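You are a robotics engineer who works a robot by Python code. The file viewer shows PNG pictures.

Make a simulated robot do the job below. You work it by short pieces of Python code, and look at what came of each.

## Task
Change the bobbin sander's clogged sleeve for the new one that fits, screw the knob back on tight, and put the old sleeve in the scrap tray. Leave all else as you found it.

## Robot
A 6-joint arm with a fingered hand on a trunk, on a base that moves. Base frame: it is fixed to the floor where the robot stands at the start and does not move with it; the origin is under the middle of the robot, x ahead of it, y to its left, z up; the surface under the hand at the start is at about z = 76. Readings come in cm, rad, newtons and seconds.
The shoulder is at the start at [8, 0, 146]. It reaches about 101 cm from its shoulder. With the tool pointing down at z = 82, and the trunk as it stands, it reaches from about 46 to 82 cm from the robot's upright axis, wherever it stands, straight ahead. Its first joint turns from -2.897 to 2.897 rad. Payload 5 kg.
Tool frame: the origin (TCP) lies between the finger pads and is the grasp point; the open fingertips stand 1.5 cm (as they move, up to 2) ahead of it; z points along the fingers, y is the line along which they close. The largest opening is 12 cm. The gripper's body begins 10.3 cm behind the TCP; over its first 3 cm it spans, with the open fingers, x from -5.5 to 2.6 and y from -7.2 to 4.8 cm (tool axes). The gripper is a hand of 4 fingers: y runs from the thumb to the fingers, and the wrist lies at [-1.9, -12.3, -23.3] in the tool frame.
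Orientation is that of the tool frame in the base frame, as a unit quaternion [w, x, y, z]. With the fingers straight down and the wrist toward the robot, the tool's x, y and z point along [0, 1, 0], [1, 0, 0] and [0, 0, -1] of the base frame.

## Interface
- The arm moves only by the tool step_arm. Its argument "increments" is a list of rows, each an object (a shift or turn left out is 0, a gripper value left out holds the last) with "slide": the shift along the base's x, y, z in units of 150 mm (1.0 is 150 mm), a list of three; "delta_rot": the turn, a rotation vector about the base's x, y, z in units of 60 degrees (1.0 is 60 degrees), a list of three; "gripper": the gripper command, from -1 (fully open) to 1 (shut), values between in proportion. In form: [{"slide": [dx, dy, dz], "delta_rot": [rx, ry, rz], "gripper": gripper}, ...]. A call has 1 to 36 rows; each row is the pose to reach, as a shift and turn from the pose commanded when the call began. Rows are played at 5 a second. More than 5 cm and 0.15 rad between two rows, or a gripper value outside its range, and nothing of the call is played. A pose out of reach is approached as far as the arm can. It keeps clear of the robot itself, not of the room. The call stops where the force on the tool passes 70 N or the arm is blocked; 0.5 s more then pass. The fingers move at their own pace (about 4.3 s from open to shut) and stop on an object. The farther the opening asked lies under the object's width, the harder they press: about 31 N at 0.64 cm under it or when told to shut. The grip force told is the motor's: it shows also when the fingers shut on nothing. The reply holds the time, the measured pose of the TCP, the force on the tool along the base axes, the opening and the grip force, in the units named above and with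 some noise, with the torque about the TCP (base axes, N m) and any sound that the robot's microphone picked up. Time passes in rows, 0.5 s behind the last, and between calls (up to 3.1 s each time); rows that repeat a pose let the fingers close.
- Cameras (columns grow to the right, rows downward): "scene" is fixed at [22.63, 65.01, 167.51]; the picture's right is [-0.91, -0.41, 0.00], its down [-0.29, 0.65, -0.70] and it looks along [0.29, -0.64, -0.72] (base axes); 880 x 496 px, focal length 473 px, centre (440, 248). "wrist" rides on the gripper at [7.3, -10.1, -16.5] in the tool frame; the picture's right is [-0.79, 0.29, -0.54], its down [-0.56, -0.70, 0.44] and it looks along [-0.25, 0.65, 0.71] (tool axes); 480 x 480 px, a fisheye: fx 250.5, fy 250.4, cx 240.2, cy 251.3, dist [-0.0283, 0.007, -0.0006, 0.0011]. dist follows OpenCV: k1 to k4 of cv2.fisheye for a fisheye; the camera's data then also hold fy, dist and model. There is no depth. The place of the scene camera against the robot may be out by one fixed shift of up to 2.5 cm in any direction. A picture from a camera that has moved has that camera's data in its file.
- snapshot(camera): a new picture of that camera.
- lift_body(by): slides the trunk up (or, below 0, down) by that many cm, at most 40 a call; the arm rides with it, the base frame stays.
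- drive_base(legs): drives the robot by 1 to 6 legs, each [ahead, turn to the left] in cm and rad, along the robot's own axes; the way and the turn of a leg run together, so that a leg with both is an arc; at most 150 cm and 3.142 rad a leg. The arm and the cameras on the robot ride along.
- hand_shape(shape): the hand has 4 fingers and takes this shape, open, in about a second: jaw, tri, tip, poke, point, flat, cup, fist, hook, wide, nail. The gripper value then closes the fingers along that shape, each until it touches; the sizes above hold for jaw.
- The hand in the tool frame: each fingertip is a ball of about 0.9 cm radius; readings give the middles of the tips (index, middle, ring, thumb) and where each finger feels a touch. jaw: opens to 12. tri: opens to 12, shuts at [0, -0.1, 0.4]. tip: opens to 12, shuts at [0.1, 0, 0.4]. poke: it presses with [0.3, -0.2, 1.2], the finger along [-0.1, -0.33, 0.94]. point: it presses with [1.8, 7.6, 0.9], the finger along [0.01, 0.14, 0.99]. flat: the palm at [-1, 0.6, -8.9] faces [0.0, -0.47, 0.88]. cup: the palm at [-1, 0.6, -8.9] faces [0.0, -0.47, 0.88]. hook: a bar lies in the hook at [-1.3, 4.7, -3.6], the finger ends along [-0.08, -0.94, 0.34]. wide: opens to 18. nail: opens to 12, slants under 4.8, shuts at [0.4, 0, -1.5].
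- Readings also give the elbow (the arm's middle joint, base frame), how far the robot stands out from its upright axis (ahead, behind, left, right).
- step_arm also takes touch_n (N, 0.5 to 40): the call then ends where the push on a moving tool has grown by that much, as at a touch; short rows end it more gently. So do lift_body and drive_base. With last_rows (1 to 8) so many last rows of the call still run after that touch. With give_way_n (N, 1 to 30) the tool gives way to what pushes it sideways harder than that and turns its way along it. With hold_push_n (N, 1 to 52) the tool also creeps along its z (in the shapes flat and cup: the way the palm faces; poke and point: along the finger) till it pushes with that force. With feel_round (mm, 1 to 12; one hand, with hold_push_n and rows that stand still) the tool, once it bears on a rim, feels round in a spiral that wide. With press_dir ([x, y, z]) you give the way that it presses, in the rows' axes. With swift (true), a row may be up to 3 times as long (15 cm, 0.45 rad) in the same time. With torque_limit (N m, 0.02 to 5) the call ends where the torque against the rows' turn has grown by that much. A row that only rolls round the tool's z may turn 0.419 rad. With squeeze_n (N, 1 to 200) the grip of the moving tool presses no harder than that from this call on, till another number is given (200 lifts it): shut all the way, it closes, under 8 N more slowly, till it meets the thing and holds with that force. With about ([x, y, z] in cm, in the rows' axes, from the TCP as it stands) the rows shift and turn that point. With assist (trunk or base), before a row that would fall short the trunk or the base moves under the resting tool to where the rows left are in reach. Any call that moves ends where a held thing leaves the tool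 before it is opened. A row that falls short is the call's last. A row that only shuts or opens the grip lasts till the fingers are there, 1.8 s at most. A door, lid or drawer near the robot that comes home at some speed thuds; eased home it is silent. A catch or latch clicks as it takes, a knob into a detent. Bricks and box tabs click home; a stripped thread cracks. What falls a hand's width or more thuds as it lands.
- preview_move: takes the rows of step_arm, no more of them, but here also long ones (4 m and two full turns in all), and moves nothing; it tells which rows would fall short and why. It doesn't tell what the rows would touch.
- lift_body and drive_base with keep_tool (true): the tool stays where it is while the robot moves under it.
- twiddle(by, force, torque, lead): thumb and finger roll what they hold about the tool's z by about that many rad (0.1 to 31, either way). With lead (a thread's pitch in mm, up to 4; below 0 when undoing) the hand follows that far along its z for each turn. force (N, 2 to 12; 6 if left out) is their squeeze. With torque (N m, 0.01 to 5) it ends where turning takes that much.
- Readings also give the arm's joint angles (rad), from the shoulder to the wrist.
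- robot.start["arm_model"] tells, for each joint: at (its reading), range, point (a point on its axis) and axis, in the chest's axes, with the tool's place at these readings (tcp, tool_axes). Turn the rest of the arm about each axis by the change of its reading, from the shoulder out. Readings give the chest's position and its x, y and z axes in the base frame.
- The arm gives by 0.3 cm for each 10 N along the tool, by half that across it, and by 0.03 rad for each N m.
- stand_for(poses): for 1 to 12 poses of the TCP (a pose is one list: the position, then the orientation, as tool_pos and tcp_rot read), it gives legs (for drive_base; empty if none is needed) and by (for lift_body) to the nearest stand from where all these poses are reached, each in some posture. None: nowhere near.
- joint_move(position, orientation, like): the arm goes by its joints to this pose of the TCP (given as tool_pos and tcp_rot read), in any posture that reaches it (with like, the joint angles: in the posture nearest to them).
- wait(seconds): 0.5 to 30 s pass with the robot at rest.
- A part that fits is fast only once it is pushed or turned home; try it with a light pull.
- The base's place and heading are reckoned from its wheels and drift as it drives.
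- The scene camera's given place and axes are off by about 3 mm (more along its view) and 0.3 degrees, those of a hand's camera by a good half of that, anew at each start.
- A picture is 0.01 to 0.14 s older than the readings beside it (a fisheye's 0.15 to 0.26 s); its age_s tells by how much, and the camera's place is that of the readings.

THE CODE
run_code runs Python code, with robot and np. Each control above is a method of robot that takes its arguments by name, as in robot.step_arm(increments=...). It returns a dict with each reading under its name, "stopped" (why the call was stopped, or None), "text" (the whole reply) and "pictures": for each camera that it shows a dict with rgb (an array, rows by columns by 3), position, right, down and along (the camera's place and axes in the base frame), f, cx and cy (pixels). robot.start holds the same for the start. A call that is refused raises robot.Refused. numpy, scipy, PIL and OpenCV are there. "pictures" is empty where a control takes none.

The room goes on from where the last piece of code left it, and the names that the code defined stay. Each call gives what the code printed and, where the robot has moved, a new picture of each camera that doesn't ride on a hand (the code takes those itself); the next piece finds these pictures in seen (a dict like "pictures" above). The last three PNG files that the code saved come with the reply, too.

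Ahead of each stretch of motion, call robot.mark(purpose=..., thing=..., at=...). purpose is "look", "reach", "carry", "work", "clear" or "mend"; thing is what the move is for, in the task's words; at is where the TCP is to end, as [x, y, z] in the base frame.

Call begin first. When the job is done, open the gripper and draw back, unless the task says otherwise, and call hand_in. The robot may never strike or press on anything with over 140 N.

Request:
begin()

```text
The code runs in /workdir/runs/start0.
time_s: 0.0
tool_pos: [50.77, 50.49, 122.79]
tcp_rot: [0.001, 0.707, 0.707, 0.001]
contact_force: [0.1, -0.7, -0.8]
moment: [-0.02, 0.03, -0.02]
grip_width: 11.95
grasp_force: 0.1
shape: jaw
fingertips: [[0.8, 6.79, 0.4], [-1.41, 6.91, 0.57], [-3.67, 6.89, -0.04], [-0.04, -6.91, 0.18]]
joint angles: [-1.011, 0.845, 0.0, 1.625, -0.599, -2.011, 0.621]
elbow: [25.55, 28.16, 121.77]
trunk travel left (down, up): [-73.9, 10.1]
robot x, y, heading: [-0.13, 0.24, 0.002]
stands out: [59.9, 29.6, 59.5, 33.8]
chest position: [0.02, -0.03, 146.04]
chest axes: [[1.0, 0.0, -0.0001], [0.0, 1.0, -0.0002], [0.0001, 0.0002, 1.0]]
at 0 s; pictures: scene
```

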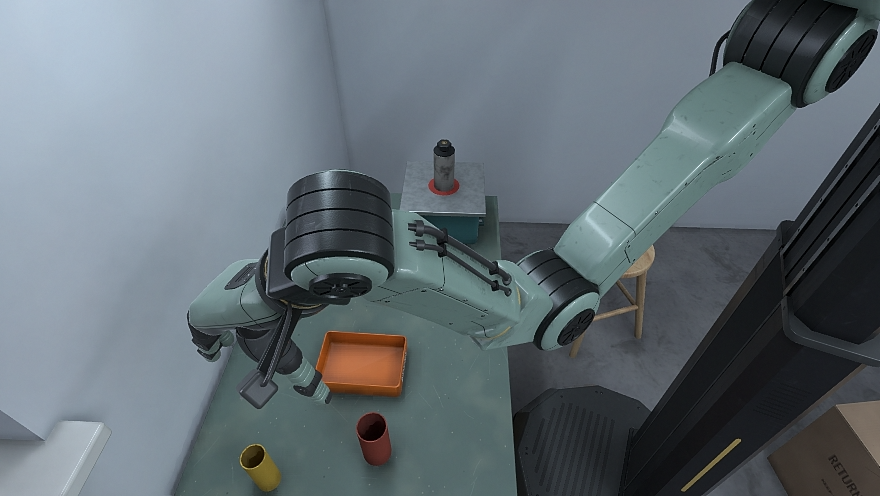

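```python
from PIL import Image
import cv2
print(robot.start.keys())
print(robot.start['arm_model'])
s=robot.snapshot(camera='scene'); w=robot.snapshot(camera='wrist')
ps=s['pictures']['scene']; pw=w['pictures']['wrist']
print({k:v for k,v in ps.items() if k!='rgb'}); print({k:v for k,v in pw.items() if k!='rgb'})
Image.fromarray(ps['rgb']).resize((1760,992),Image.LANCZOS).save('s0.png')
Image.fromarray(pw['rgb']).resize((960,960),Image.LANCZOS).save('w0.png')
Image.fromarray(ps['rgb'][120:260,380:520]).resize((980,980),Image.LANCZOS).save('s0z.png')
print(w['text'])
```

```text
dict_keys(['stopped', 'text', 'time_s', 'tool_pos', 'tcp_rot', 'contact_force', 'moment', 'grip_width', 'grasp_force', 'shape', 'fingertips', 'joint angles', 'elbow', 'trunk travel left (down, up)', 'robot x, y, heading', 'stands out', 'chest position', 'chest axes', 'pictures', 'arm_model'])
{'at': [-1.0102, 0.84509, 0.0, 1.62525, -0.59865, -2.0101, 0.62169], 'range': [[-2.86234, 2.86234], [-1.15192, 2.16421], [0.0, 0.0], [0.03491, 2.56563], [-2.86234, 2.86234], [-2.00713, 2.00713], [-3.00197, 3.00197]], 'point': [[7.99, -0.03, 10.51], [7.99, -0.03, 0.01], [12.85, 7.71, -8.1], [25.55, 27.94, -24.11], [30.76, 36.24, -18.0], [38.4, 48.41, 0.1], [42.62, 48.42, -5.48]], 'axis': [[0.0001, 0.0002, -1.0], [0.8469, -0.5317, 0.0], [0.0, 0.0, 0.0], [0.8469, -0.5317, 0.0], [0.3306, 0.5266, 0.7832], [0.4651, -0.813, 0.3503], [0.6027, 0.0009, -0.798]], 'slides': [False, False, False, False, False, False, False], 'tcp': [50.71, 50.38, -23.18], 'tool_axes': [[-0.0004, 1.0, 0.0008], [1.0, 0.0004, 0.0011], [0.0011, 0.0008, -1.0]]}
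{'position': array([ 22.63,  65.01, 167.51]), 'right': array([-0.9121, -0.4099,  0.    ]), 'down': array([-0.2939,  0.6539, -0.6972]), 'along': array([ 0.2858, -0.6359, -0.7169]), 'f': 472.8, 'cx': 440.0, 'cy': 248.0, 'age_s': 0.048}
{'position': array([ 40.65,  57.68, 139.1 ]), 'right': array([ 0.2897, -0.7891,  0.5417]), 'down': array([-0.6991, -0.561 , -0.4433]), 'along': array([ 0.6537, -0.2502, -0.7142]), 'f': 250.5, 'cx': 240.2, 'cy': 251.3, 'fy': 250.4, 'dist': array([-0.0283,  0.007 , -0.0006,  0.0011]), 'model': 'fisheye', 'age_s': 0.189}
taken
at 0 s; pictures: s0.png, w0.png, s0z.png
```

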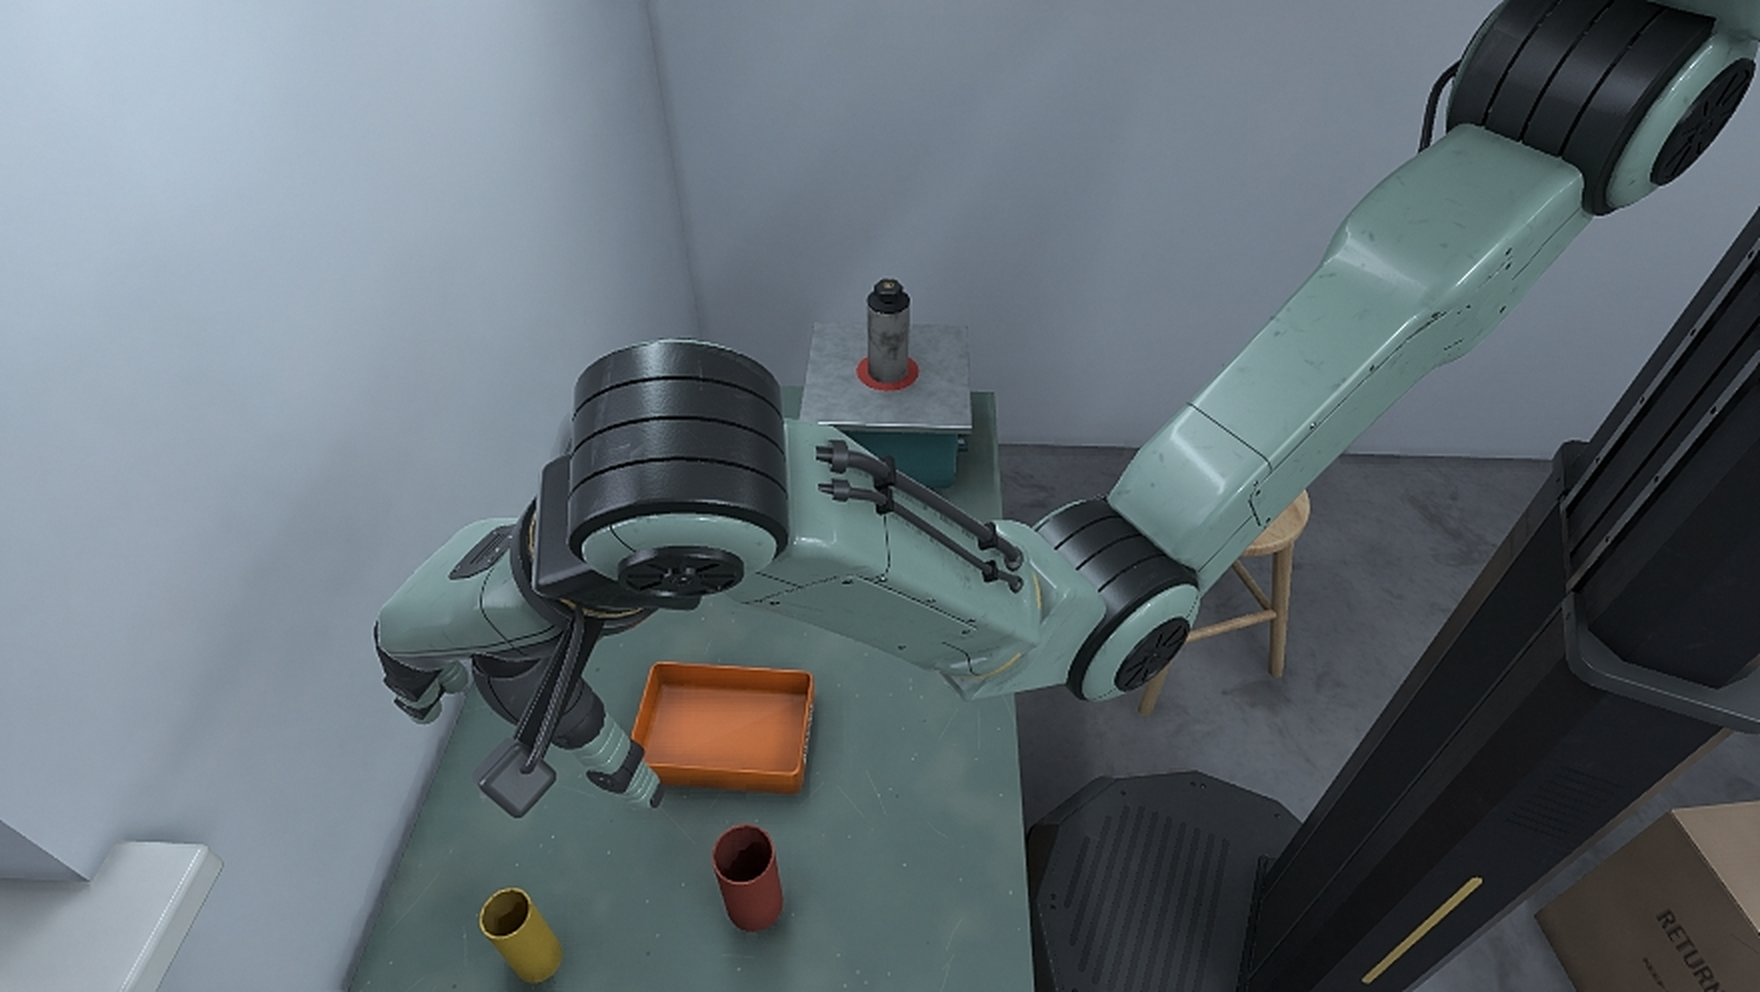

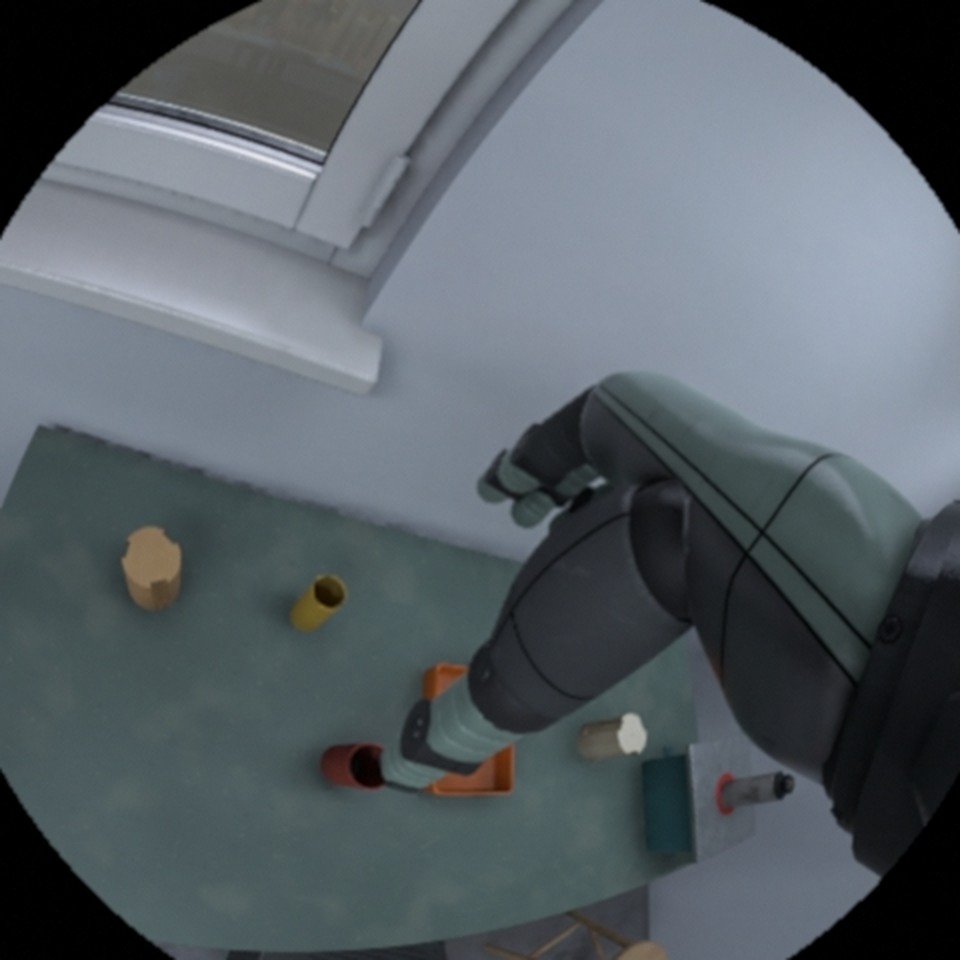

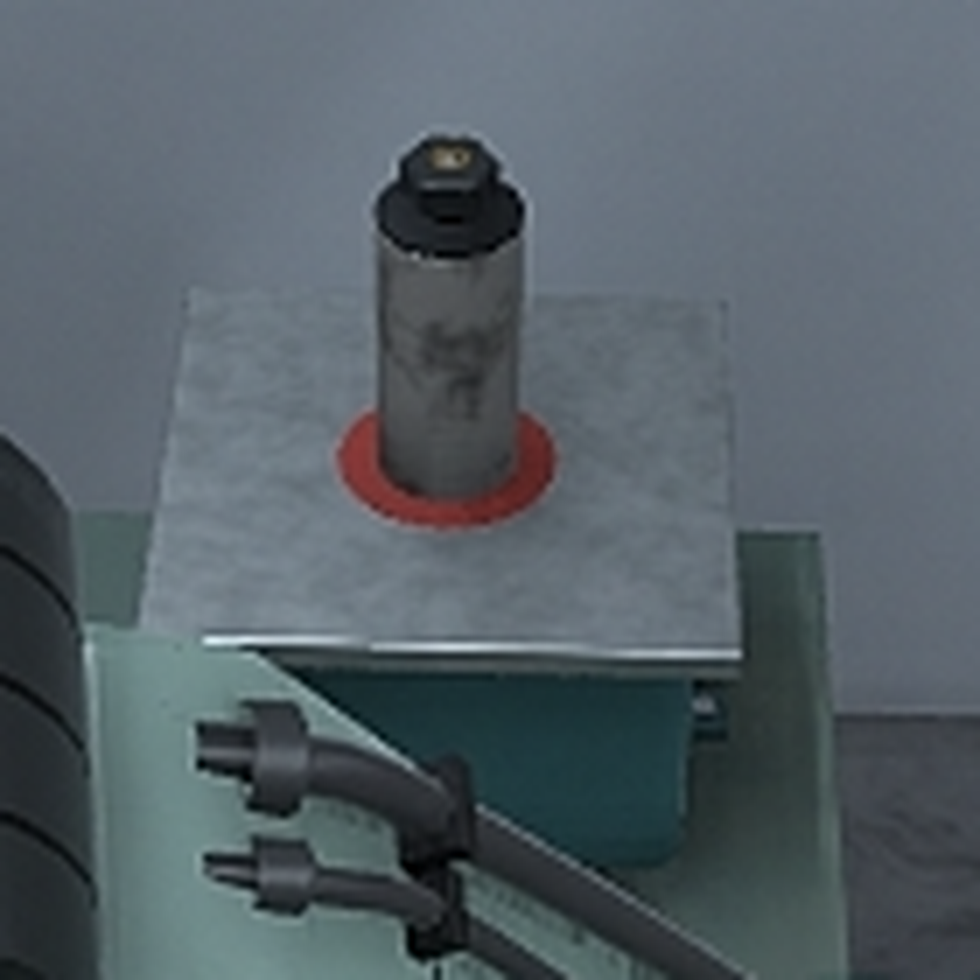

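```python
from scipy.spatial.transform import Rotation as Rot
from scipy.optimize import least_squares
np.set_printoptions(precision=2,suppress=True)
def ray(p,u,v):
    if p.get('model')=='fisheye':
        K=np.array([[p['f'],0,p['cx']],[0,p['fy'],p['cy']],[0,0,1]])
        x=(u-p['cx'])/p['f']; y=(v-p['cy'])/p['fy']; td=np.hypot(x,y); t=td; k=p['dist']
        for _ in range(20): t=td/(1+k[0]*t**2+k[1]*t**4+k[2]*t**6+k[3]*t**8)
        d=np.array([np.sin(t)*x/td,np.sin(t)*y/td,np.cos(t)])
    else:
        d=np.array([(u-p['cx'])/p['f'],(v-p['cy'])/p['f'],1.])
    r=d[0]*np.array(p['right'])+d[1]*np.array(p['down'])+d[2]*np.array(p['along'])
    return np.array(p['position'],float), r/np.linalg.norm(r)
def proj(p,P):
    P=np.atleast_2d(np.array(P,float))-p['position']
    c=np.stack([P@p['right'],P@p['down'],P@p['along']],1)
    if p.get('model')=='fisheye':
        r=np.hypot(c[:,0],c[:,1]); t=np.arctan2(r,c[:,2]); k=p['dist']
        td=t*(1+k[0]*t**2+k[1]*t**4+k[2]*t**6+k[3]*t**8)
        return np.stack([p['cx']+p['f']*td*c[:,0]/r,p['cy']+p['fy']*td*c[:,1]/r],1)
    return np.stack([p['cx']+p['f']*c[:,0]/c[:,2],p['cy']+p['f']*c[:,1]/c[:,2]],1)
def onz(p,u,v,z):
    o,d=ray(p,u,v); return o+d*(z-o[2])/d[2]
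def tri(obs):
    A=np.zeros((3,3));b=np.zeros(3); R=[ray(*o) for o in obs]
    for o,d in R:
        M=np.eye(3)-np.outer(d,d);A+=M;b+=M@o
    P=np.linalg.solve(A,b)
    return P,[round(float(np.linalg.norm(np.cross(P-o,d))),2) for o,d in R]
def crop(p,x0,y0,x1,y1,name,sc=None,pts=None,gain=1):
    sc=sc or max(1,int(1000/max(x1-x0,y1-y0)))
    a=np.clip(p['rgb'][y0:y1,x0:x1].astype(float)*gain,0,255).astype(np.uint8)
    im=cv2.resize(a,None,fx=sc,fy=sc,interpolation=cv2.INTER_CUBIC)
    if pts is not None:
        for u,v in pts: cv2.circle(im,(int(round((u-x0+.5)*sc)),int(round((v-y0+.5)*sc))),1,(0,255,0),-1)
    st=10 if sc>=5 else 20 if sc>=3 else 50
    for x in range((x0//st+1)*st,x1,st):
        X=int((x-x0+.5)*sc); cv2.line(im,(X,0),(X,8),(255,255,0),1); cv2.putText(im,str(x),(X-12,20),0,.4,(255,255,0),1)
    for y in range((y0//st+1)*st,y1,st):
        Y=int((y-y0+.5)*sc); cv2.line(im,(0,Y),(8,Y),(255,255,0),1); cv2.putText(im,str(y),(10,Y+4),0,.4,(255,255,0),1)
    Image.fromarray(im).save(name)
print('knob top',tri([(ps,444,142),(pw,394,391.5)]))
print('ring',tri([(ps,443.5,185.5),(pw,363,397)]))
print('yellow top',tri([(ps,252.5,456),(pw,164.5,295.5)]))
print('red top',tri([(ps,372,427),(pw,186,383)]))
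print('yellow bot',onz(ps,268,479,76),onz(pw,153,307,76))
print('red bot',onz(ps,377,452,76),onz(pw,170,382,76))
for uv in [(326,331),(407,336),(401,388),(316,381)]: print('tray',onz(ps,*uv,80))
for uv in [(498,196),(516,490),(175,494),(395,193)]: print('table',onz(ps,*uv,76))
print('white',onz(pw,296,371,76),'tan',onz(pw,77,293,76))
crop(pw,270,330,420,450,'a.png'); crop(ps,220,390,420,496,'b.png'); crop(pw,40,240,270,410,'c.png')
```

```text
knob top (array([ 64.73, -30.92,  99.17]), [0.14, 0.14])
ring (array([ 64.16, -29.5 ,  86.2 ]), [0.14, 0.14])
yellow top (array([58.12, 52.91, 98.66]), [0.71, 0.71])
red top (array([49.23, 36.86, 81.78]), [0.61, 0.61])
yellow bot [63.65 50.53 76.  ] [64.16 52.1  76.  ]
red bot [47.85 38.11 76.  ] [48.34 39.5  76.  ]
tray [69.98 20.98 80.  ]
tray [53.1  14.82 80.  ]
tray [48.6 26.3 80. ]
tray [65.03 32.   80.  ]
table [ 52.11 -43.35  76.  ]
table [21.67 33.72 76.  ]
table [77.22 59.42 76.  ]
table [ 81.18 -31.85  76.  ]
white [67.97  0.07 76.  ] tan [55.37 70.84 76.  ]
at 0 s; pictures: a.png, b.png, c.png
```

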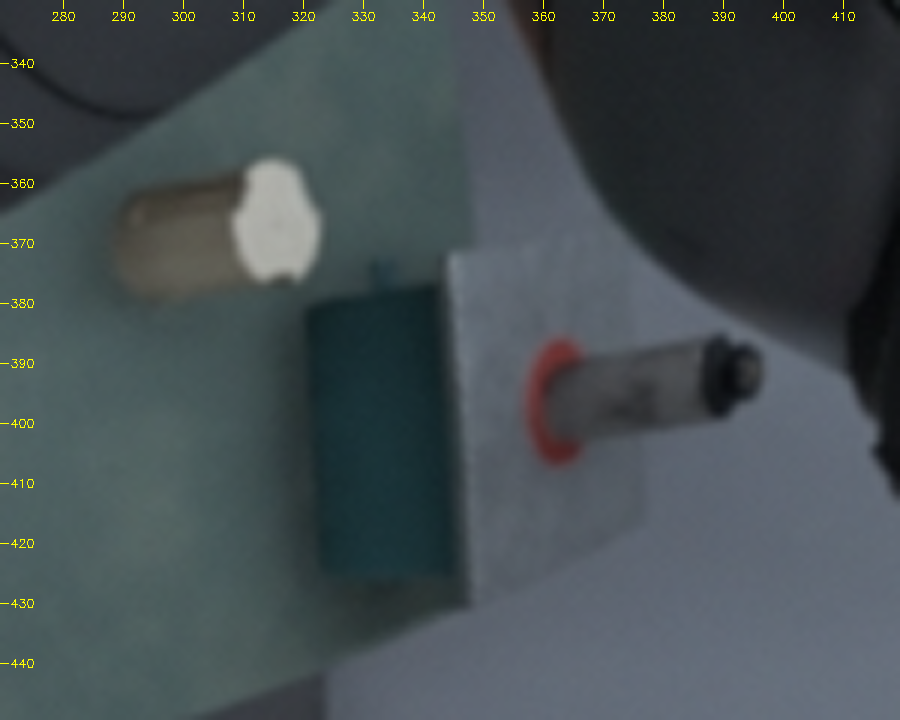

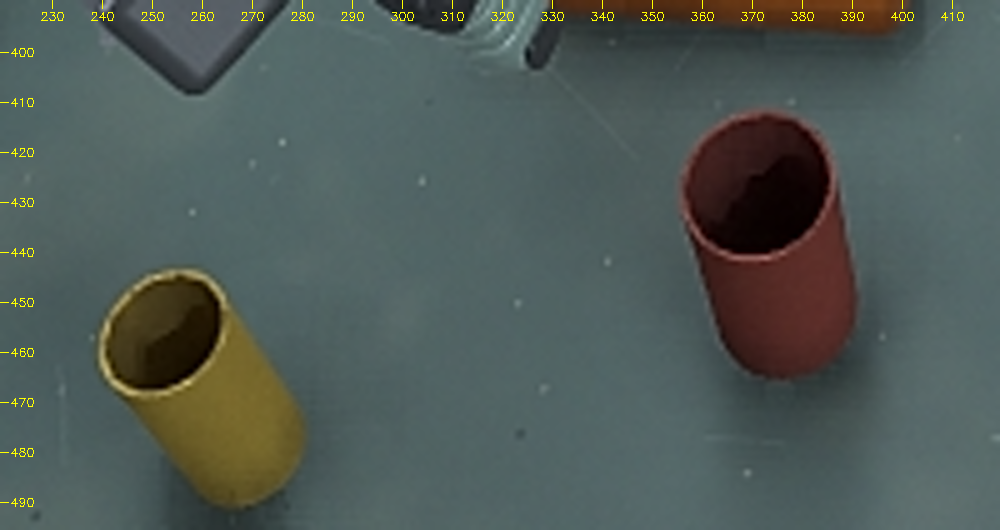

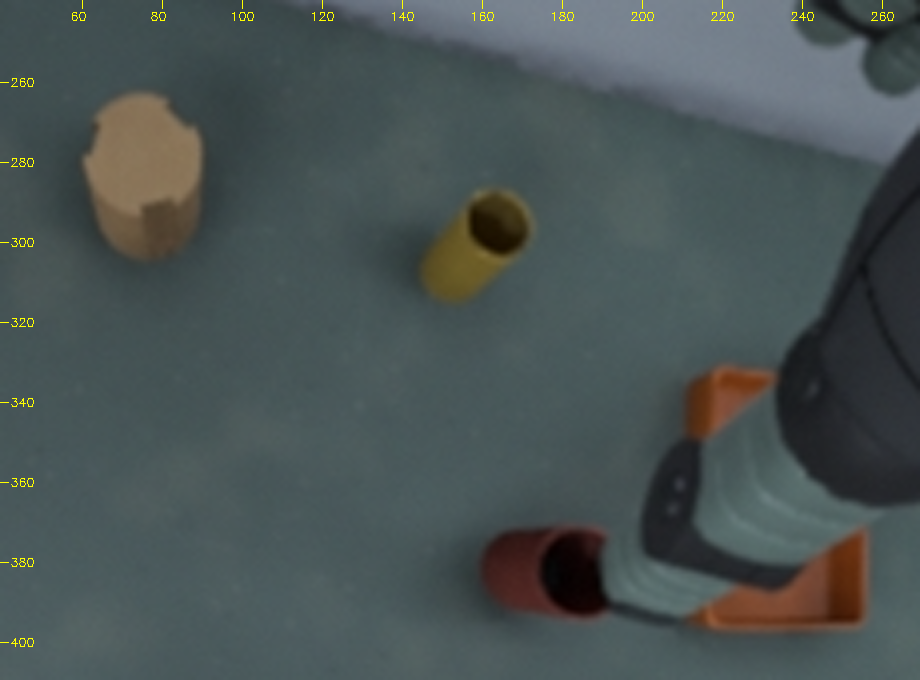

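```python
AM=robot.start['arm_model']
def fk(q,chest=np.array([0.02,-0.03,146.04])):
    R=np.eye(3);t=np.zeros(3);pts=[]
    for i in range(7):
        a=np.array(AM['axis'][i]);p=np.array(AM['point'][i])
        pts.append(R@p+t+chest)
        if np.linalg.norm(a)<.5: continue
        Ri=Rot.from_rotvec(a/np.linalg.norm(a)*(q[i]-AM['at'][i])).as_matrix()
        t=t+R@(p-Ri@p);R=R@Ri
    return R@np.array(AM['tcp'])+t+chest, R@np.array(AM['tool_axes']).T, pts
R0=np.array([[0,1,0],[1,0,0],[0,0,-1.]]).T
def Ryaw(deg,tilt=0): return Rot.from_euler('z',deg,degrees=True).as_matrix()@Rot.from_euler('y',-tilt,degrees=True).as_matrix()@R0
def ik(P,R,q0=None,cz=146.04):
    q0=np.array(AM['at'] if q0 is None else q0,float)
    def f(q):
        p,r,_=fk(q,np.array([0.02,-0.03,cz])); return np.r_[p-P,30*Rot.from_matrix(r@R.T).as_rotvec(),q[2]]
    s=least_squares(f,q0); return s.x,s.cost
for P in [[64,-30,99],[64,-30,115],[48,38,85],[48,38,105],[58,23,85],[58,10,120]]:
    for yaw in [-90,-60,-30,0,30,60]:
        q,c=ik(np.array(P),Ryaw(yaw),[-np.arctan2(P[1],P[0]),.8,0,1.2,0,-1.5,0]); print(P,yaw,q,round(c,3))
```

```text
[64, -30, 99] -90 [ 0.32  0.53  0.    1.43 -0.62 -1.7   1.09] 0.0
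[64, -30, 99] -60 [ 0.4   0.42  0.    1.62 -0.37 -1.5   0.57] 0.0
[64, -30, 99] -30 [ 0.52  0.4  -0.    1.66 -0.   -1.41  0.  ] 0.0
[64, -30, 99] 0 [ 0.63  0.46 -0.    1.55  0.36 -1.47 -0.57] 0.0
[64, -30, 99] 30 [ 0.68  0.61  0.    1.3   0.6  -1.63 -1.09] 0.0
[64, -30, 99] 60 [ 0.68  0.8   0.    0.93  0.66 -1.79 -1.6 ] 0.0
[64, -30, 115] -90 [ 0.32  0.71  0.    1.62 -0.68 -2.    0.86] 0.0
[64, -30, 115] -60 [ 0.4   0.62 -0.    1.8  -0.39 -1.86  0.43] 0.0
[64, -30, 115] -30 [ 0.52  0.61  0.    1.84 -0.   -1.8   0.  ] 0.0
[64, -30, 115] 0 [ 0.63  0.66  0.    1.73  0.37 -1.82 -0.43] 0.0
[64, -30, 115] 30 [ 0.68  0.77  0.    1.49  0.64 -1.92 -0.87] 0.0
[64, -30, 115] 60 [ 0.68  0.92  0.    1.17  0.74 -2.07 -1.35] 0.0
[48, 38, 85] -90 [-0.92  0.75  0.    0.62 -0.39 -1.89  2.47] 0.0
[48, 38, 85] -60 [-0.98  0.52  0.    1.04 -0.59 -1.83  1.95] 0.0
[48, 38, 85] -30 [-0.98  0.33  0.    1.34 -0.64 -1.61  1.46] 0.0
[48, 38, 85] 0 [-0.92  0.19 -0.    1.54 -0.51 -1.33  0.94] 0.0
[48, 38, 85] 30 [-0.78  0.12 -0.    1.63 -0.17 -1.13  0.28] 0.0
[48, 38, 85] 60 [-0.64  0.16  0.    1.58  0.26 -1.15 -0.44] 0.0
[48, 38, 105] -90 [-0.92  0.74  0.    1.23 -0.59 -2.43  2.14] 0.0
[48, 38, 105] -60 [-0.98  0.6  -0.    1.49 -0.77 -2.25  1.57] 0.0
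[48, 38, 105] -30 [-0.98  0.46  0.    1.75 -0.73 -2.03  1.11] 0.0
[48, 38, 105] 0 [-0.92  0.34  0.    1.94 -0.52 -1.82  0.67] 0.0
[48, 38, 105] 30 [-0.78  0.29  0.    2.03 -0.16 -1.69  0.19] 0.0
[48, 38, 105] 60 [-0.64  0.32 -0.    1.98  0.24 -1.69 -0.3 ] 0.0
[58, 23, 85] -90 [-0.63  0.59 -0.    0.91 -0.53 -1.88  2.14] 0.0
[58, 23, 85] -60 [-0.66  0.39 -0.    1.24 -0.65 -1.71  1.64] 0.0
[58, 23, 85] -30 [-0.62  0.23 -0.    1.48 -0.59 -1.44  1.14] 0.0
[58, 23, 85] 0 [-0.51  0.13  0.    1.62 -0.32 -1.18  0.55] 0.0
[58, 23, 85] 30 [-0.36  0.13 -0.    1.62  0.11 -1.11 -0.18] 0.0
[58, 23, 85] 60 [-0.25  0.22  0.    1.49  0.47 -1.27 -0.84] 0.0
[58, 10, 120] -90 [-0.44  0.72 -0.    1.79 -1.12 -2.49  1.08] 0.0
[58, 10, 120] -60 [-0.44  0.62  0.    2.02 -0.95 -2.31  0.7 ] 0.0
[58, 10, 120] -30 [-0.36  0.55 -0.    2.2  -0.62 -2.21  0.37] 0.0
[58, 10, 120] 0 [-0.21  0.52  0.    2.28 -0.15 -2.16  0.08] 0.0
[58, 10, 120] 30 [-0.06  0.54  0.    2.22  0.33 -2.15 -0.2 ] 0.0
[58, 10, 120] 60 [ 0.03  0.61 -0.    2.05  0.71 -2.19 -0.52] 0.0
at 0 s; pictures: none, as the robot has not moved
```

```python
def q2R(q): return Rot.from_quat([q[1],q[2],q[3],q[0]]).as_matrix()
def R2q(R):
    q=Rot.from_matrix(R).as_quat(); return [q[3],q[0],q[1],q[2]]
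class St: pass
S=St(); S.P=np.array(robot.start['tool_pos'],float); S.R=q2R(robot.start['tcp_rot']); S.last=robot.start; S.g=-1
def sync(r):
    S.P=np.array(r['tool_pos'],float); S.R=q2R(r['tcp_rot']); S.last=r
def gw(w): return float(np.clip(1-w/6,-1,1))
def plan(way,R=None,g=None,v=4.0,w=0.12,hold=0,ease=True,rnd=4.0,n=None):
    way=[S.P]+[np.array(p,float) for p in np.atleast_2d(way)]
    pts=[way[0]]
    for i in range(1,len(way)-1):
        a,b,c=way[i-1],way[i],way[i+1]
        la,lc=np.linalg.norm(a-b),np.linalg.norm(c-b); r=min(rnd,la/2,lc/2)
        A=b+(a-b)/la*r;C=b+(c-b)/lc*r
        for t in np.linspace(0,1,12): pts.append((1-t)**2*A+2*t*(1-t)*b+t*t*C)
    pts.append(way[-1]); pts=np.array(pts)
    s=np.r_[0,np.cumsum(np.linalg.norm(np.diff(pts,axis=0),axis=1))]; L=s[-1]
    rv=np.zeros(3) if R is None else Rot.from_matrix(R@S.R.T).as_rotvec()
    k=1.35 if ease else 1
    n=n or max(2 if ease else 1,int(np.ceil(max(L/v,np.linalg.norm(rv)/w)*k)))
    t=np.arange(1,n+1)/n
    if ease:
        a=.25; u=np.where(t<a,t*t/(2*a*(1-a)),np.where(t>1-a,1-(1-t)**2/(2*a*(1-a)),(t-a/2)/(1-a)))
    else: u=t
    rows=[]
    for ui in u:
        p=np.array([np.interp(ui*L,s,pts[:,j]) for j in range(3)])
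        row={'slide':((p-S.P)/15).tolist(),'delta_rot':(rv*ui/(np.pi/3)).tolist()}
        if g is not None: row['gripper']=g
        rows.append(row)
    rows+= [dict(rows[-1]) for _ in range(hold)]
    return rows,way[-1],(S.R if R is None else R)
def brief(r):
    print('t',r['time_s'],'pos',r['tool_pos'],'q',r['tcp_rot'],'F',r['contact_force'],'M',r['moment'],'w',r['grip_width'],'gf',r['grasp_force'],'stopped',r['stopped'])
def move(way,R=None,g=None,v=4.0,w=0.12,hold=0,ease=True,rnd=4.0,n=None,full=False,**kw):
    rows,P,R=plan(way,R,g,v,w,hold,ease,rnd,n)
    r=robot.step_arm(increments=rows,**kw)
    if r['stopped'] or 'hold_push_n' in kw or 'give_way_n' in kw: sync(r)
    else: S.P,S.R,S.last=P,R,r
    print(r['text']) if full else brief(r)
    return r
def prev(way,R=None,**k):
    print(robot.preview_move(increments=plan(way,R,**k)[0])['text'])
PW={};PS={}
def snap(n):
    PW[n]=robot.snapshot(camera='wrist')['pictures']['wrist']; PS[n]=robot.snapshot(camera='scene')['pictures']['scene']
    Image.fromarray(PW[n]['rgb']).resize((960,960),Image.LANCZOS).save('w.png')
PW[0]=pw;PS[0]=ps
prev([[64,22,112],[64,-10,110]],Ryaw(-15),rnd=15)
```

```text
every row is in reach
fingertips at the last pose, as now bent (base frame): [[70.7, -11.1, 109.5], [70.3, -13.2, 109.4], [69.7, -15.3, 109.9], [57.3, -8.3, 109.8]]
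at 0 s; pictures: scene
```

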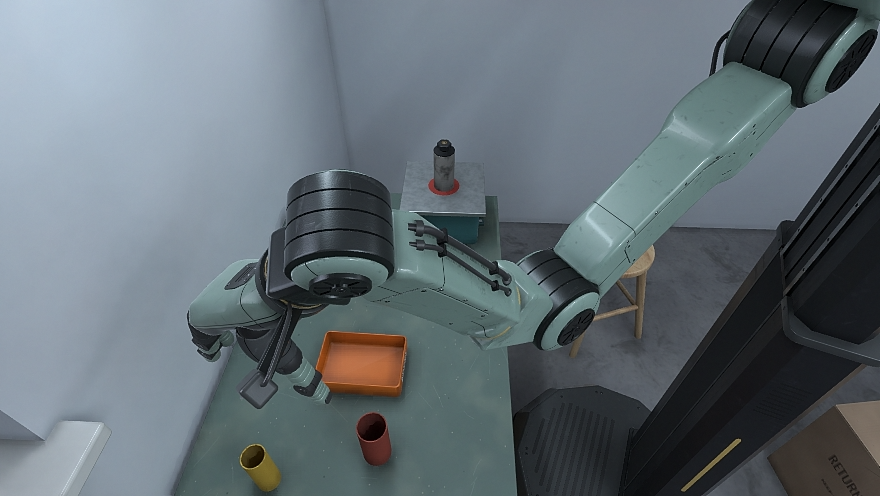

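```python
robot.mark(purpose='reach',thing='knob of the bobbin sander',at=[64.5,-30,99])
r=robot.hand_shape(shape='tip'); print(r['text'])
r=move([[64,22,112],[64,-10,110]],Ryaw(-15),rnd=15,g=gw(9),full=True)
snap(1)
```

```text
time_s: 0.9
tool_pos: [50.76, 50.49, 122.8]
tcp_rot: [0.001, 0.707, 0.707, 0.001]
contact_force: [-0.3, 0.8, 0.5]
moment: [0.02, -0.01, 0.01]
grip_width: 11.58
grasp_force: 0.1
shape: tip
fingertips: [[0.13, 6.4, 0.4], [-1.14, -0.4, -5.06], [-3.26, -0.83, -6.29], [-0.03, -6.96, 0.2]]
joint angles: [-1.011, 0.845, 0.0, 1.625, -0.599, -2.011, 0.621]
elbow: [25.55, 28.16, 121.77]
trunk travel left (down, up): [-73.9, 10.1]
robot x, y, heading: [-0.13, 0.24, 0.002]
stands out: [58.3, 29.6, 59.5, 33.8]
chest position: [0.01, -0.03, 146.04]
chest axes: [[1.0, 0.0, 0.0], [0.0, 1.0, -0.0002], [0.0, 0.0002, 1.0]]
time_s: 5.7
tool_pos: [63.98, -10.04, 109.86]
tcp_rot: [-0.003, 0.793, 0.61, 0.0]
contact_force: [0.2, -0.1, 0.4]
moment: [-0.02, -0.02, 0.02]
grip_width: 8.97
grasp_force: 0.0
shape: tip
fingertips: [[0.02, 5.37, 0.57], [-1.18, -0.34, -5.5], [-3.31, -0.8, -6.5], [0.01, -5.46, 0.37]]
joint angles: [0.202, 0.403, 0.0, 2.03, -0.031, -1.792, 0.04]
elbow: [27.02, -4.2, 110.02]
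joints allow a turn about the tool's z of: [0.873, -1.222]
trunk travel left (down, up): [-73.9, 10.1]
robot x, y, heading: [-0.13, 0.24, 0.002]
stands out: [71.2, 29.6, 33.8, 33.8]
chest position: [0.03, -0.04, 146.04]
chest axes: [[1.0, 0.0, -0.0001], [0.0, 1.0, -0.0001], [0.0001, 0.0001, 1.0]]
at 6 s; pictures: scene, w.png
```

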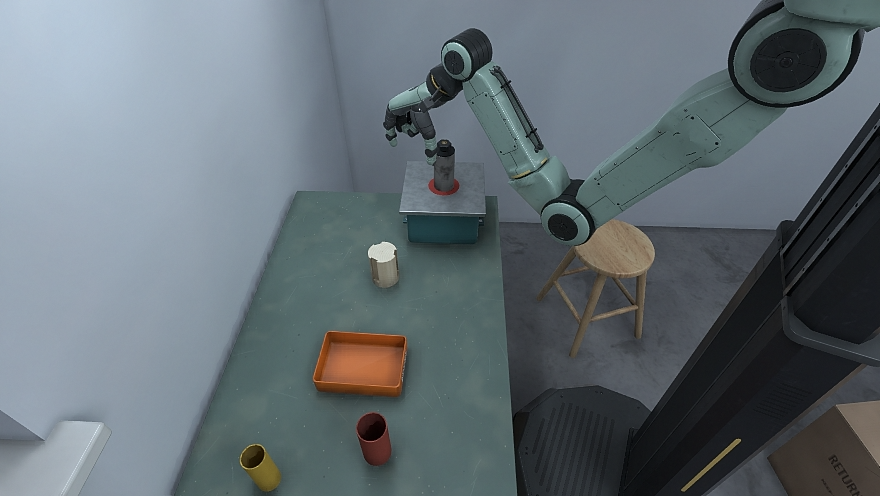

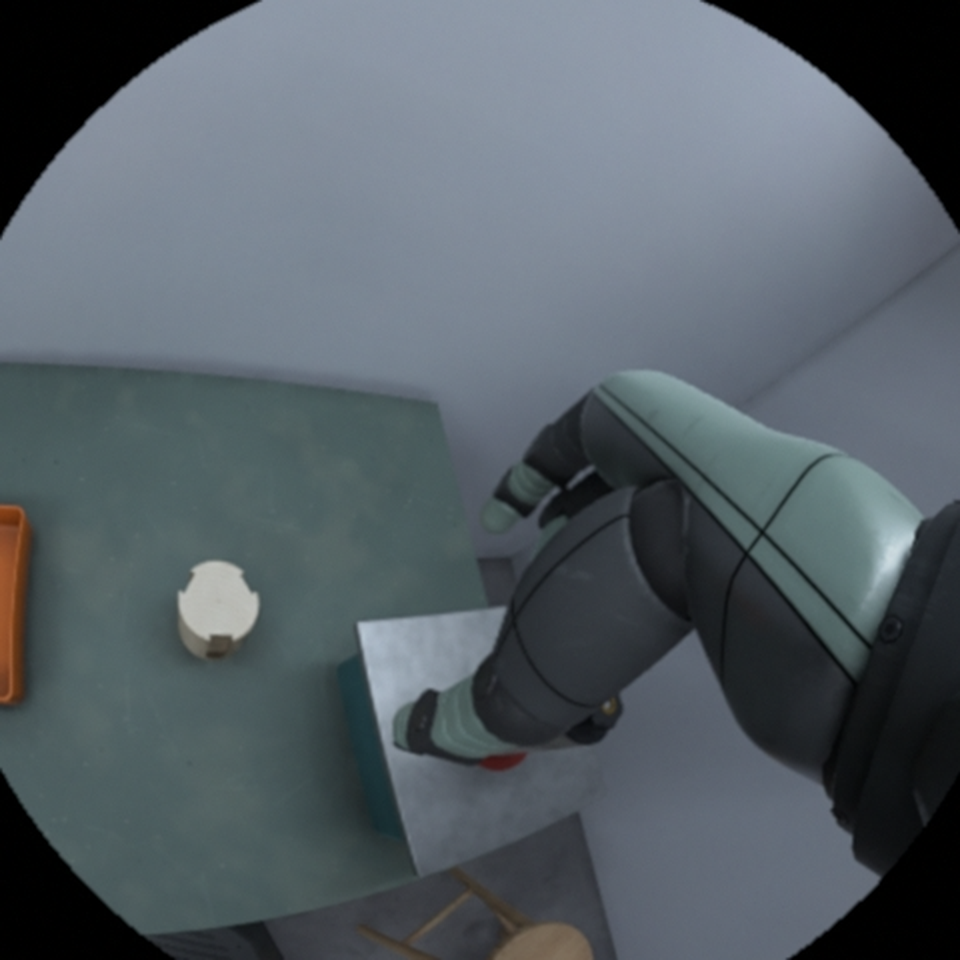

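```python
def avg(cam,n=6):
    L=[robot.snapshot(camera=cam)['pictures'][cam] for _ in range(n)]
    p=dict(L[-1]); p['rgb']=np.mean([l['rgb'].astype(float) for l in L],0).round().astype(np.uint8)
    for k in ['position','right','down','along']: p[k]=np.mean([l[k] for l in L],0)
    return p
RD={}
def snap(n):
    PS[n]=avg('scene');PW[n]=avg('wrist'); RD[n]=S.last
    Image.fromarray(PW[n]['rgb']).resize((960,960),Image.LANCZOS).save('w.png')
def tips(r): return np.array(r['tool_pos'])+np.array(r['fingertips'])@q2R(r['tcp_rot']).T
snap(1)
T=tips(S.last)
crop(PW[1],230,310,330,400,'a.png',gain=1.8)
crop(PS[1],375,110,475,205,'b.png',pts=proj(PS[1],T[[0,3]]),gain=1.5)
crop(PS[1],350,190,510,300,'c.png',gain=1.5)
print(proj(PS[1],T[[0,3]]),proj(PW[1],T[[0,3]]))
```

```text
[[389.21 142.93]
 [426.98 160.25]] [[249.68 258.89]
 [211.1  364.38]]
at 6 s; pictures: a.png, b.png, c.png
```

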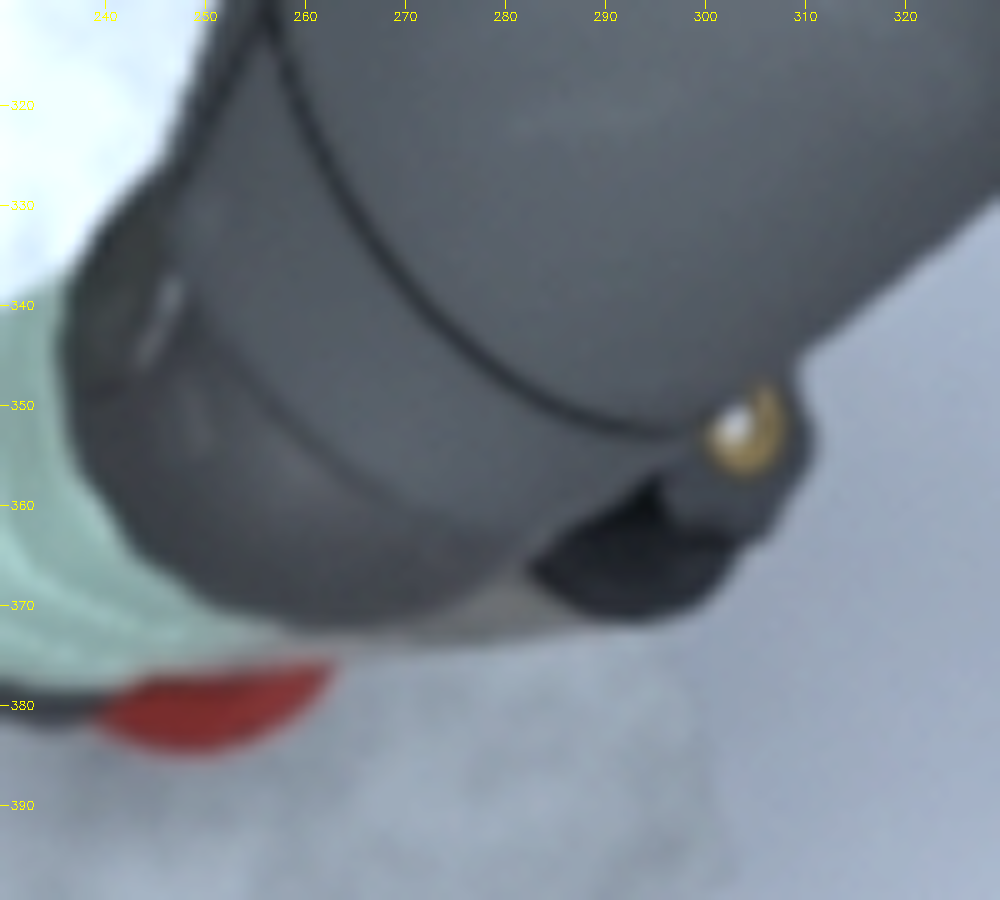

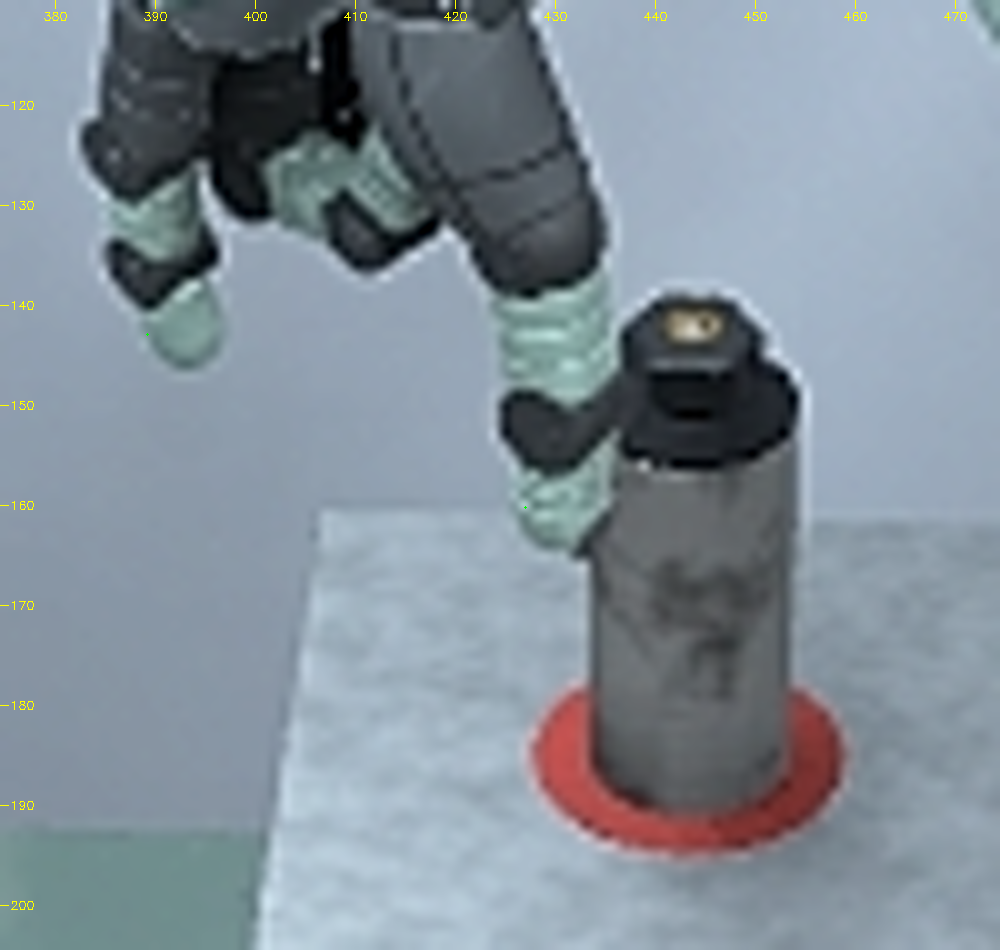

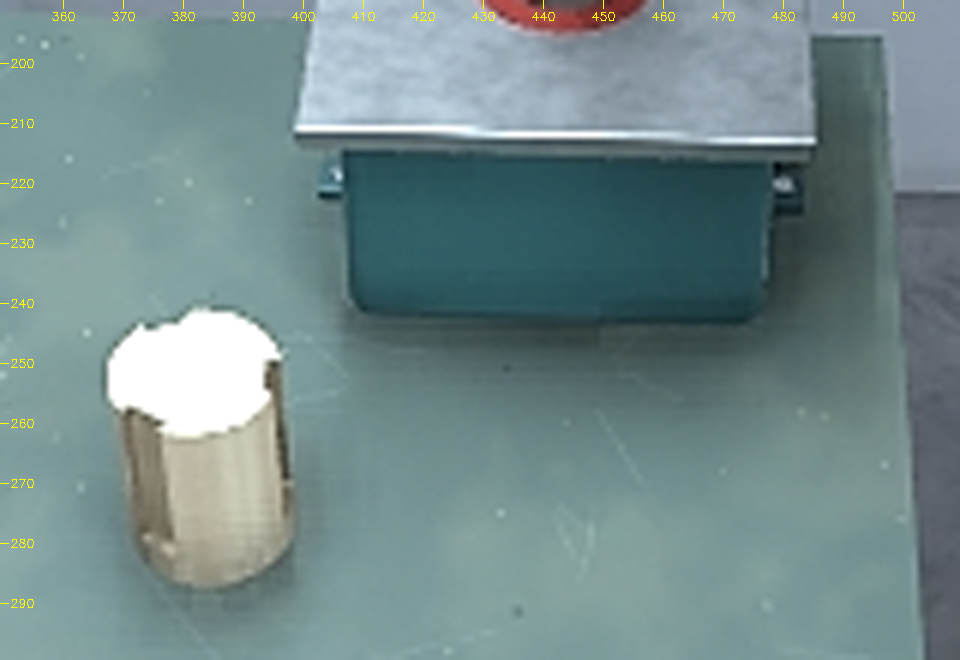

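```python
def adj(p,d,rv,local=False):
    q=dict(p); A=np.array([p['right'],p['down'],p['along']]).T
    A2=A@Rot.from_rotvec(rv).as_matrix()
    q['position']=np.array(p['position'])+(A@d if local else d); q['right'],q['down'],q['along']=A2.T
    return q
OBS={'knob':{'s':(443.8,142),0:(394.3,391.5),1:(304.3,352.3)},
 'c1':{'s':(399,211.3),0:(345,371.5),1:(178.5,311.5)},
 'c2':{'s':(485.3,213),0:(348.5,431),1:(208.5,436.5)},
 'white':{'s':(382,251.5),0:(315.5,366.5),1:(109,300)},
 'tc':{'s':(297,191),1:(219,201)},
 'yel':{'s':(252.2,456),0:(164.3,295)},
 'red':{'s':(371.3,426.8),0:(185,382.5)},
 'ring':{'s':(443.3,185),0:(362.8,396.5)}}
FIX=[(T[0],(392.8,142.3)),(T[3],(430.3,160.2))]
ZP={'tc':(76,.7),'yel':(87,3),'red':(87,3)}
def bundle():
    names=list(OBS); 
    x0=np.r_[np.zeros(12),np.concatenate([tri([(ps if k=='s' else PW[k],*uv) for k,uv in OBS[n].items()])[0] for n in names])]
    def f(x):
        cs=adj(ps,x[:3],x[3:6]); res=[x[:3]/1.3,x[3:6]/.005,x[6:9]/.17,x[9:12]/.003]
        for i,n in enumerate(names):
            P=x[12+3*i:15+3*i]
            for k,uv in OBS[n].items():
                c=cs if k=='s' else adj(PW[k],x[6:9],x[9:12],True)
                res.append((proj(c,P)[0]-uv)/.6)
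            if n in ZP: res.append([(P[2]-ZP[n][0])/ZP[n][1]])
        i=names.index('knob');j=names.index('ring'); res.append((x[12+3*i:14+3*i]-x[12+3*j:14+3*j])/.05)
        for P,uv in FIX: res.append((proj(cs,P)[0]-uv)/.8)
        return np.concatenate(res)
    s=least_squares(f,x0); C=np.sqrt(np.diag(np.linalg.inv(s.jac.T@s.jac)))
    print('cost',s.cost,s.x[:3],s.x[3:6]*57,s.x[6:9],s.x[9:12]*57)
    for i,n in enumerate(names): print(n,s.x[12+3*i:15+3*i],C[12+3*i:15+3*i])
    return s.x
X=bundle()
def CS(p): return adj(p,X[:3],X[3:6])
def CW(p): return adj(p,X[6:9],X[9:12],True)
```

```text
cost 7.011430091516149 [-0.03  1.59  0.7 ] [ 0.05 -0.06  0.25] [ 0.12 -0.03 -0.05] [-0.15  0.07 -0.05]
knob [ 63.39 -26.53 101.84] [0.22 0.5  0.44]
c1 [ 69.27 -11.71  88.73] [0.2  0.22 0.31]
c2 [ 49.14 -19.74  88.68] [0.15 0.23 0.31]
white [68.37 -0.38 85.  ] [0.19 0.18 0.26]
tc [110.5  -20.39  75.57] [0.54 0.36 0.49]
yel [63.55 52.04 88.07] [0.99 0.34 2.1 ]
red [48.31 39.33 86.98] [0.33 0.46 1.27]
ring [ 63.4  -26.53  88.33] [0.23 0.5  0.48]
at 6 s; pictures: none, as the robot has not moved
```

```python
robot.mark(purpose='reach',thing='knob of the bobbin sander',at=[63.3,-26.3,101.7])
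r=move([[63.3,-24,108.5],[63.3,-26.3,106]],Ryaw(-8),g=gw(6.5),rnd=3,full=True)
snap(2)
crop(PW[2],160,260,270,380,'a.png',gain=1.6)
T=tips(S.last)
crop(PS[2],400,100,490,200,'b.png',pts=proj(CS(PS[2]),T[[0,3]]),gain=1.5)
```

```text
time_s: 7.4
tool_pos: [63.25, -26.51, 106.03]
tcp_rot: [0.0, 0.756, 0.655, -0.001]
contact_force: [-0.6, -0.1, 0.0]
moment: [0.03, 0.01, 0.0]
grip_width: 6.39
grasp_force: 0.0
shape: tip
fingertips: [[-0.04, 4.12, 0.55], [-1.18, -0.34, -5.5], [-3.22, -0.78, -6.47], [0.06, -4.17, 0.29]]
joint angles: [0.557, 0.457, 0.0, 1.787, 0.244, -1.641, -0.321]
elbow: [25.96, -11.25, 110.88]
joints allow a turn about the tool's z of: [1.571, -1.222]
trunk travel left (down, up): [-73.9, 10.1]
robot x, y, heading: [-0.13, 0.24, 0.002]
stands out: [70.0, 29.6, 33.8, 33.8]
chest position: [0.02, -0.02, 146.04]
chest axes: [[1.0, 0.0, -0.0001], [0.0, 1.0, -0.0003], [0.0001, 0.0003, 1.0]]
at 7 s; pictures: scene, w.png, a.png, b.png
```

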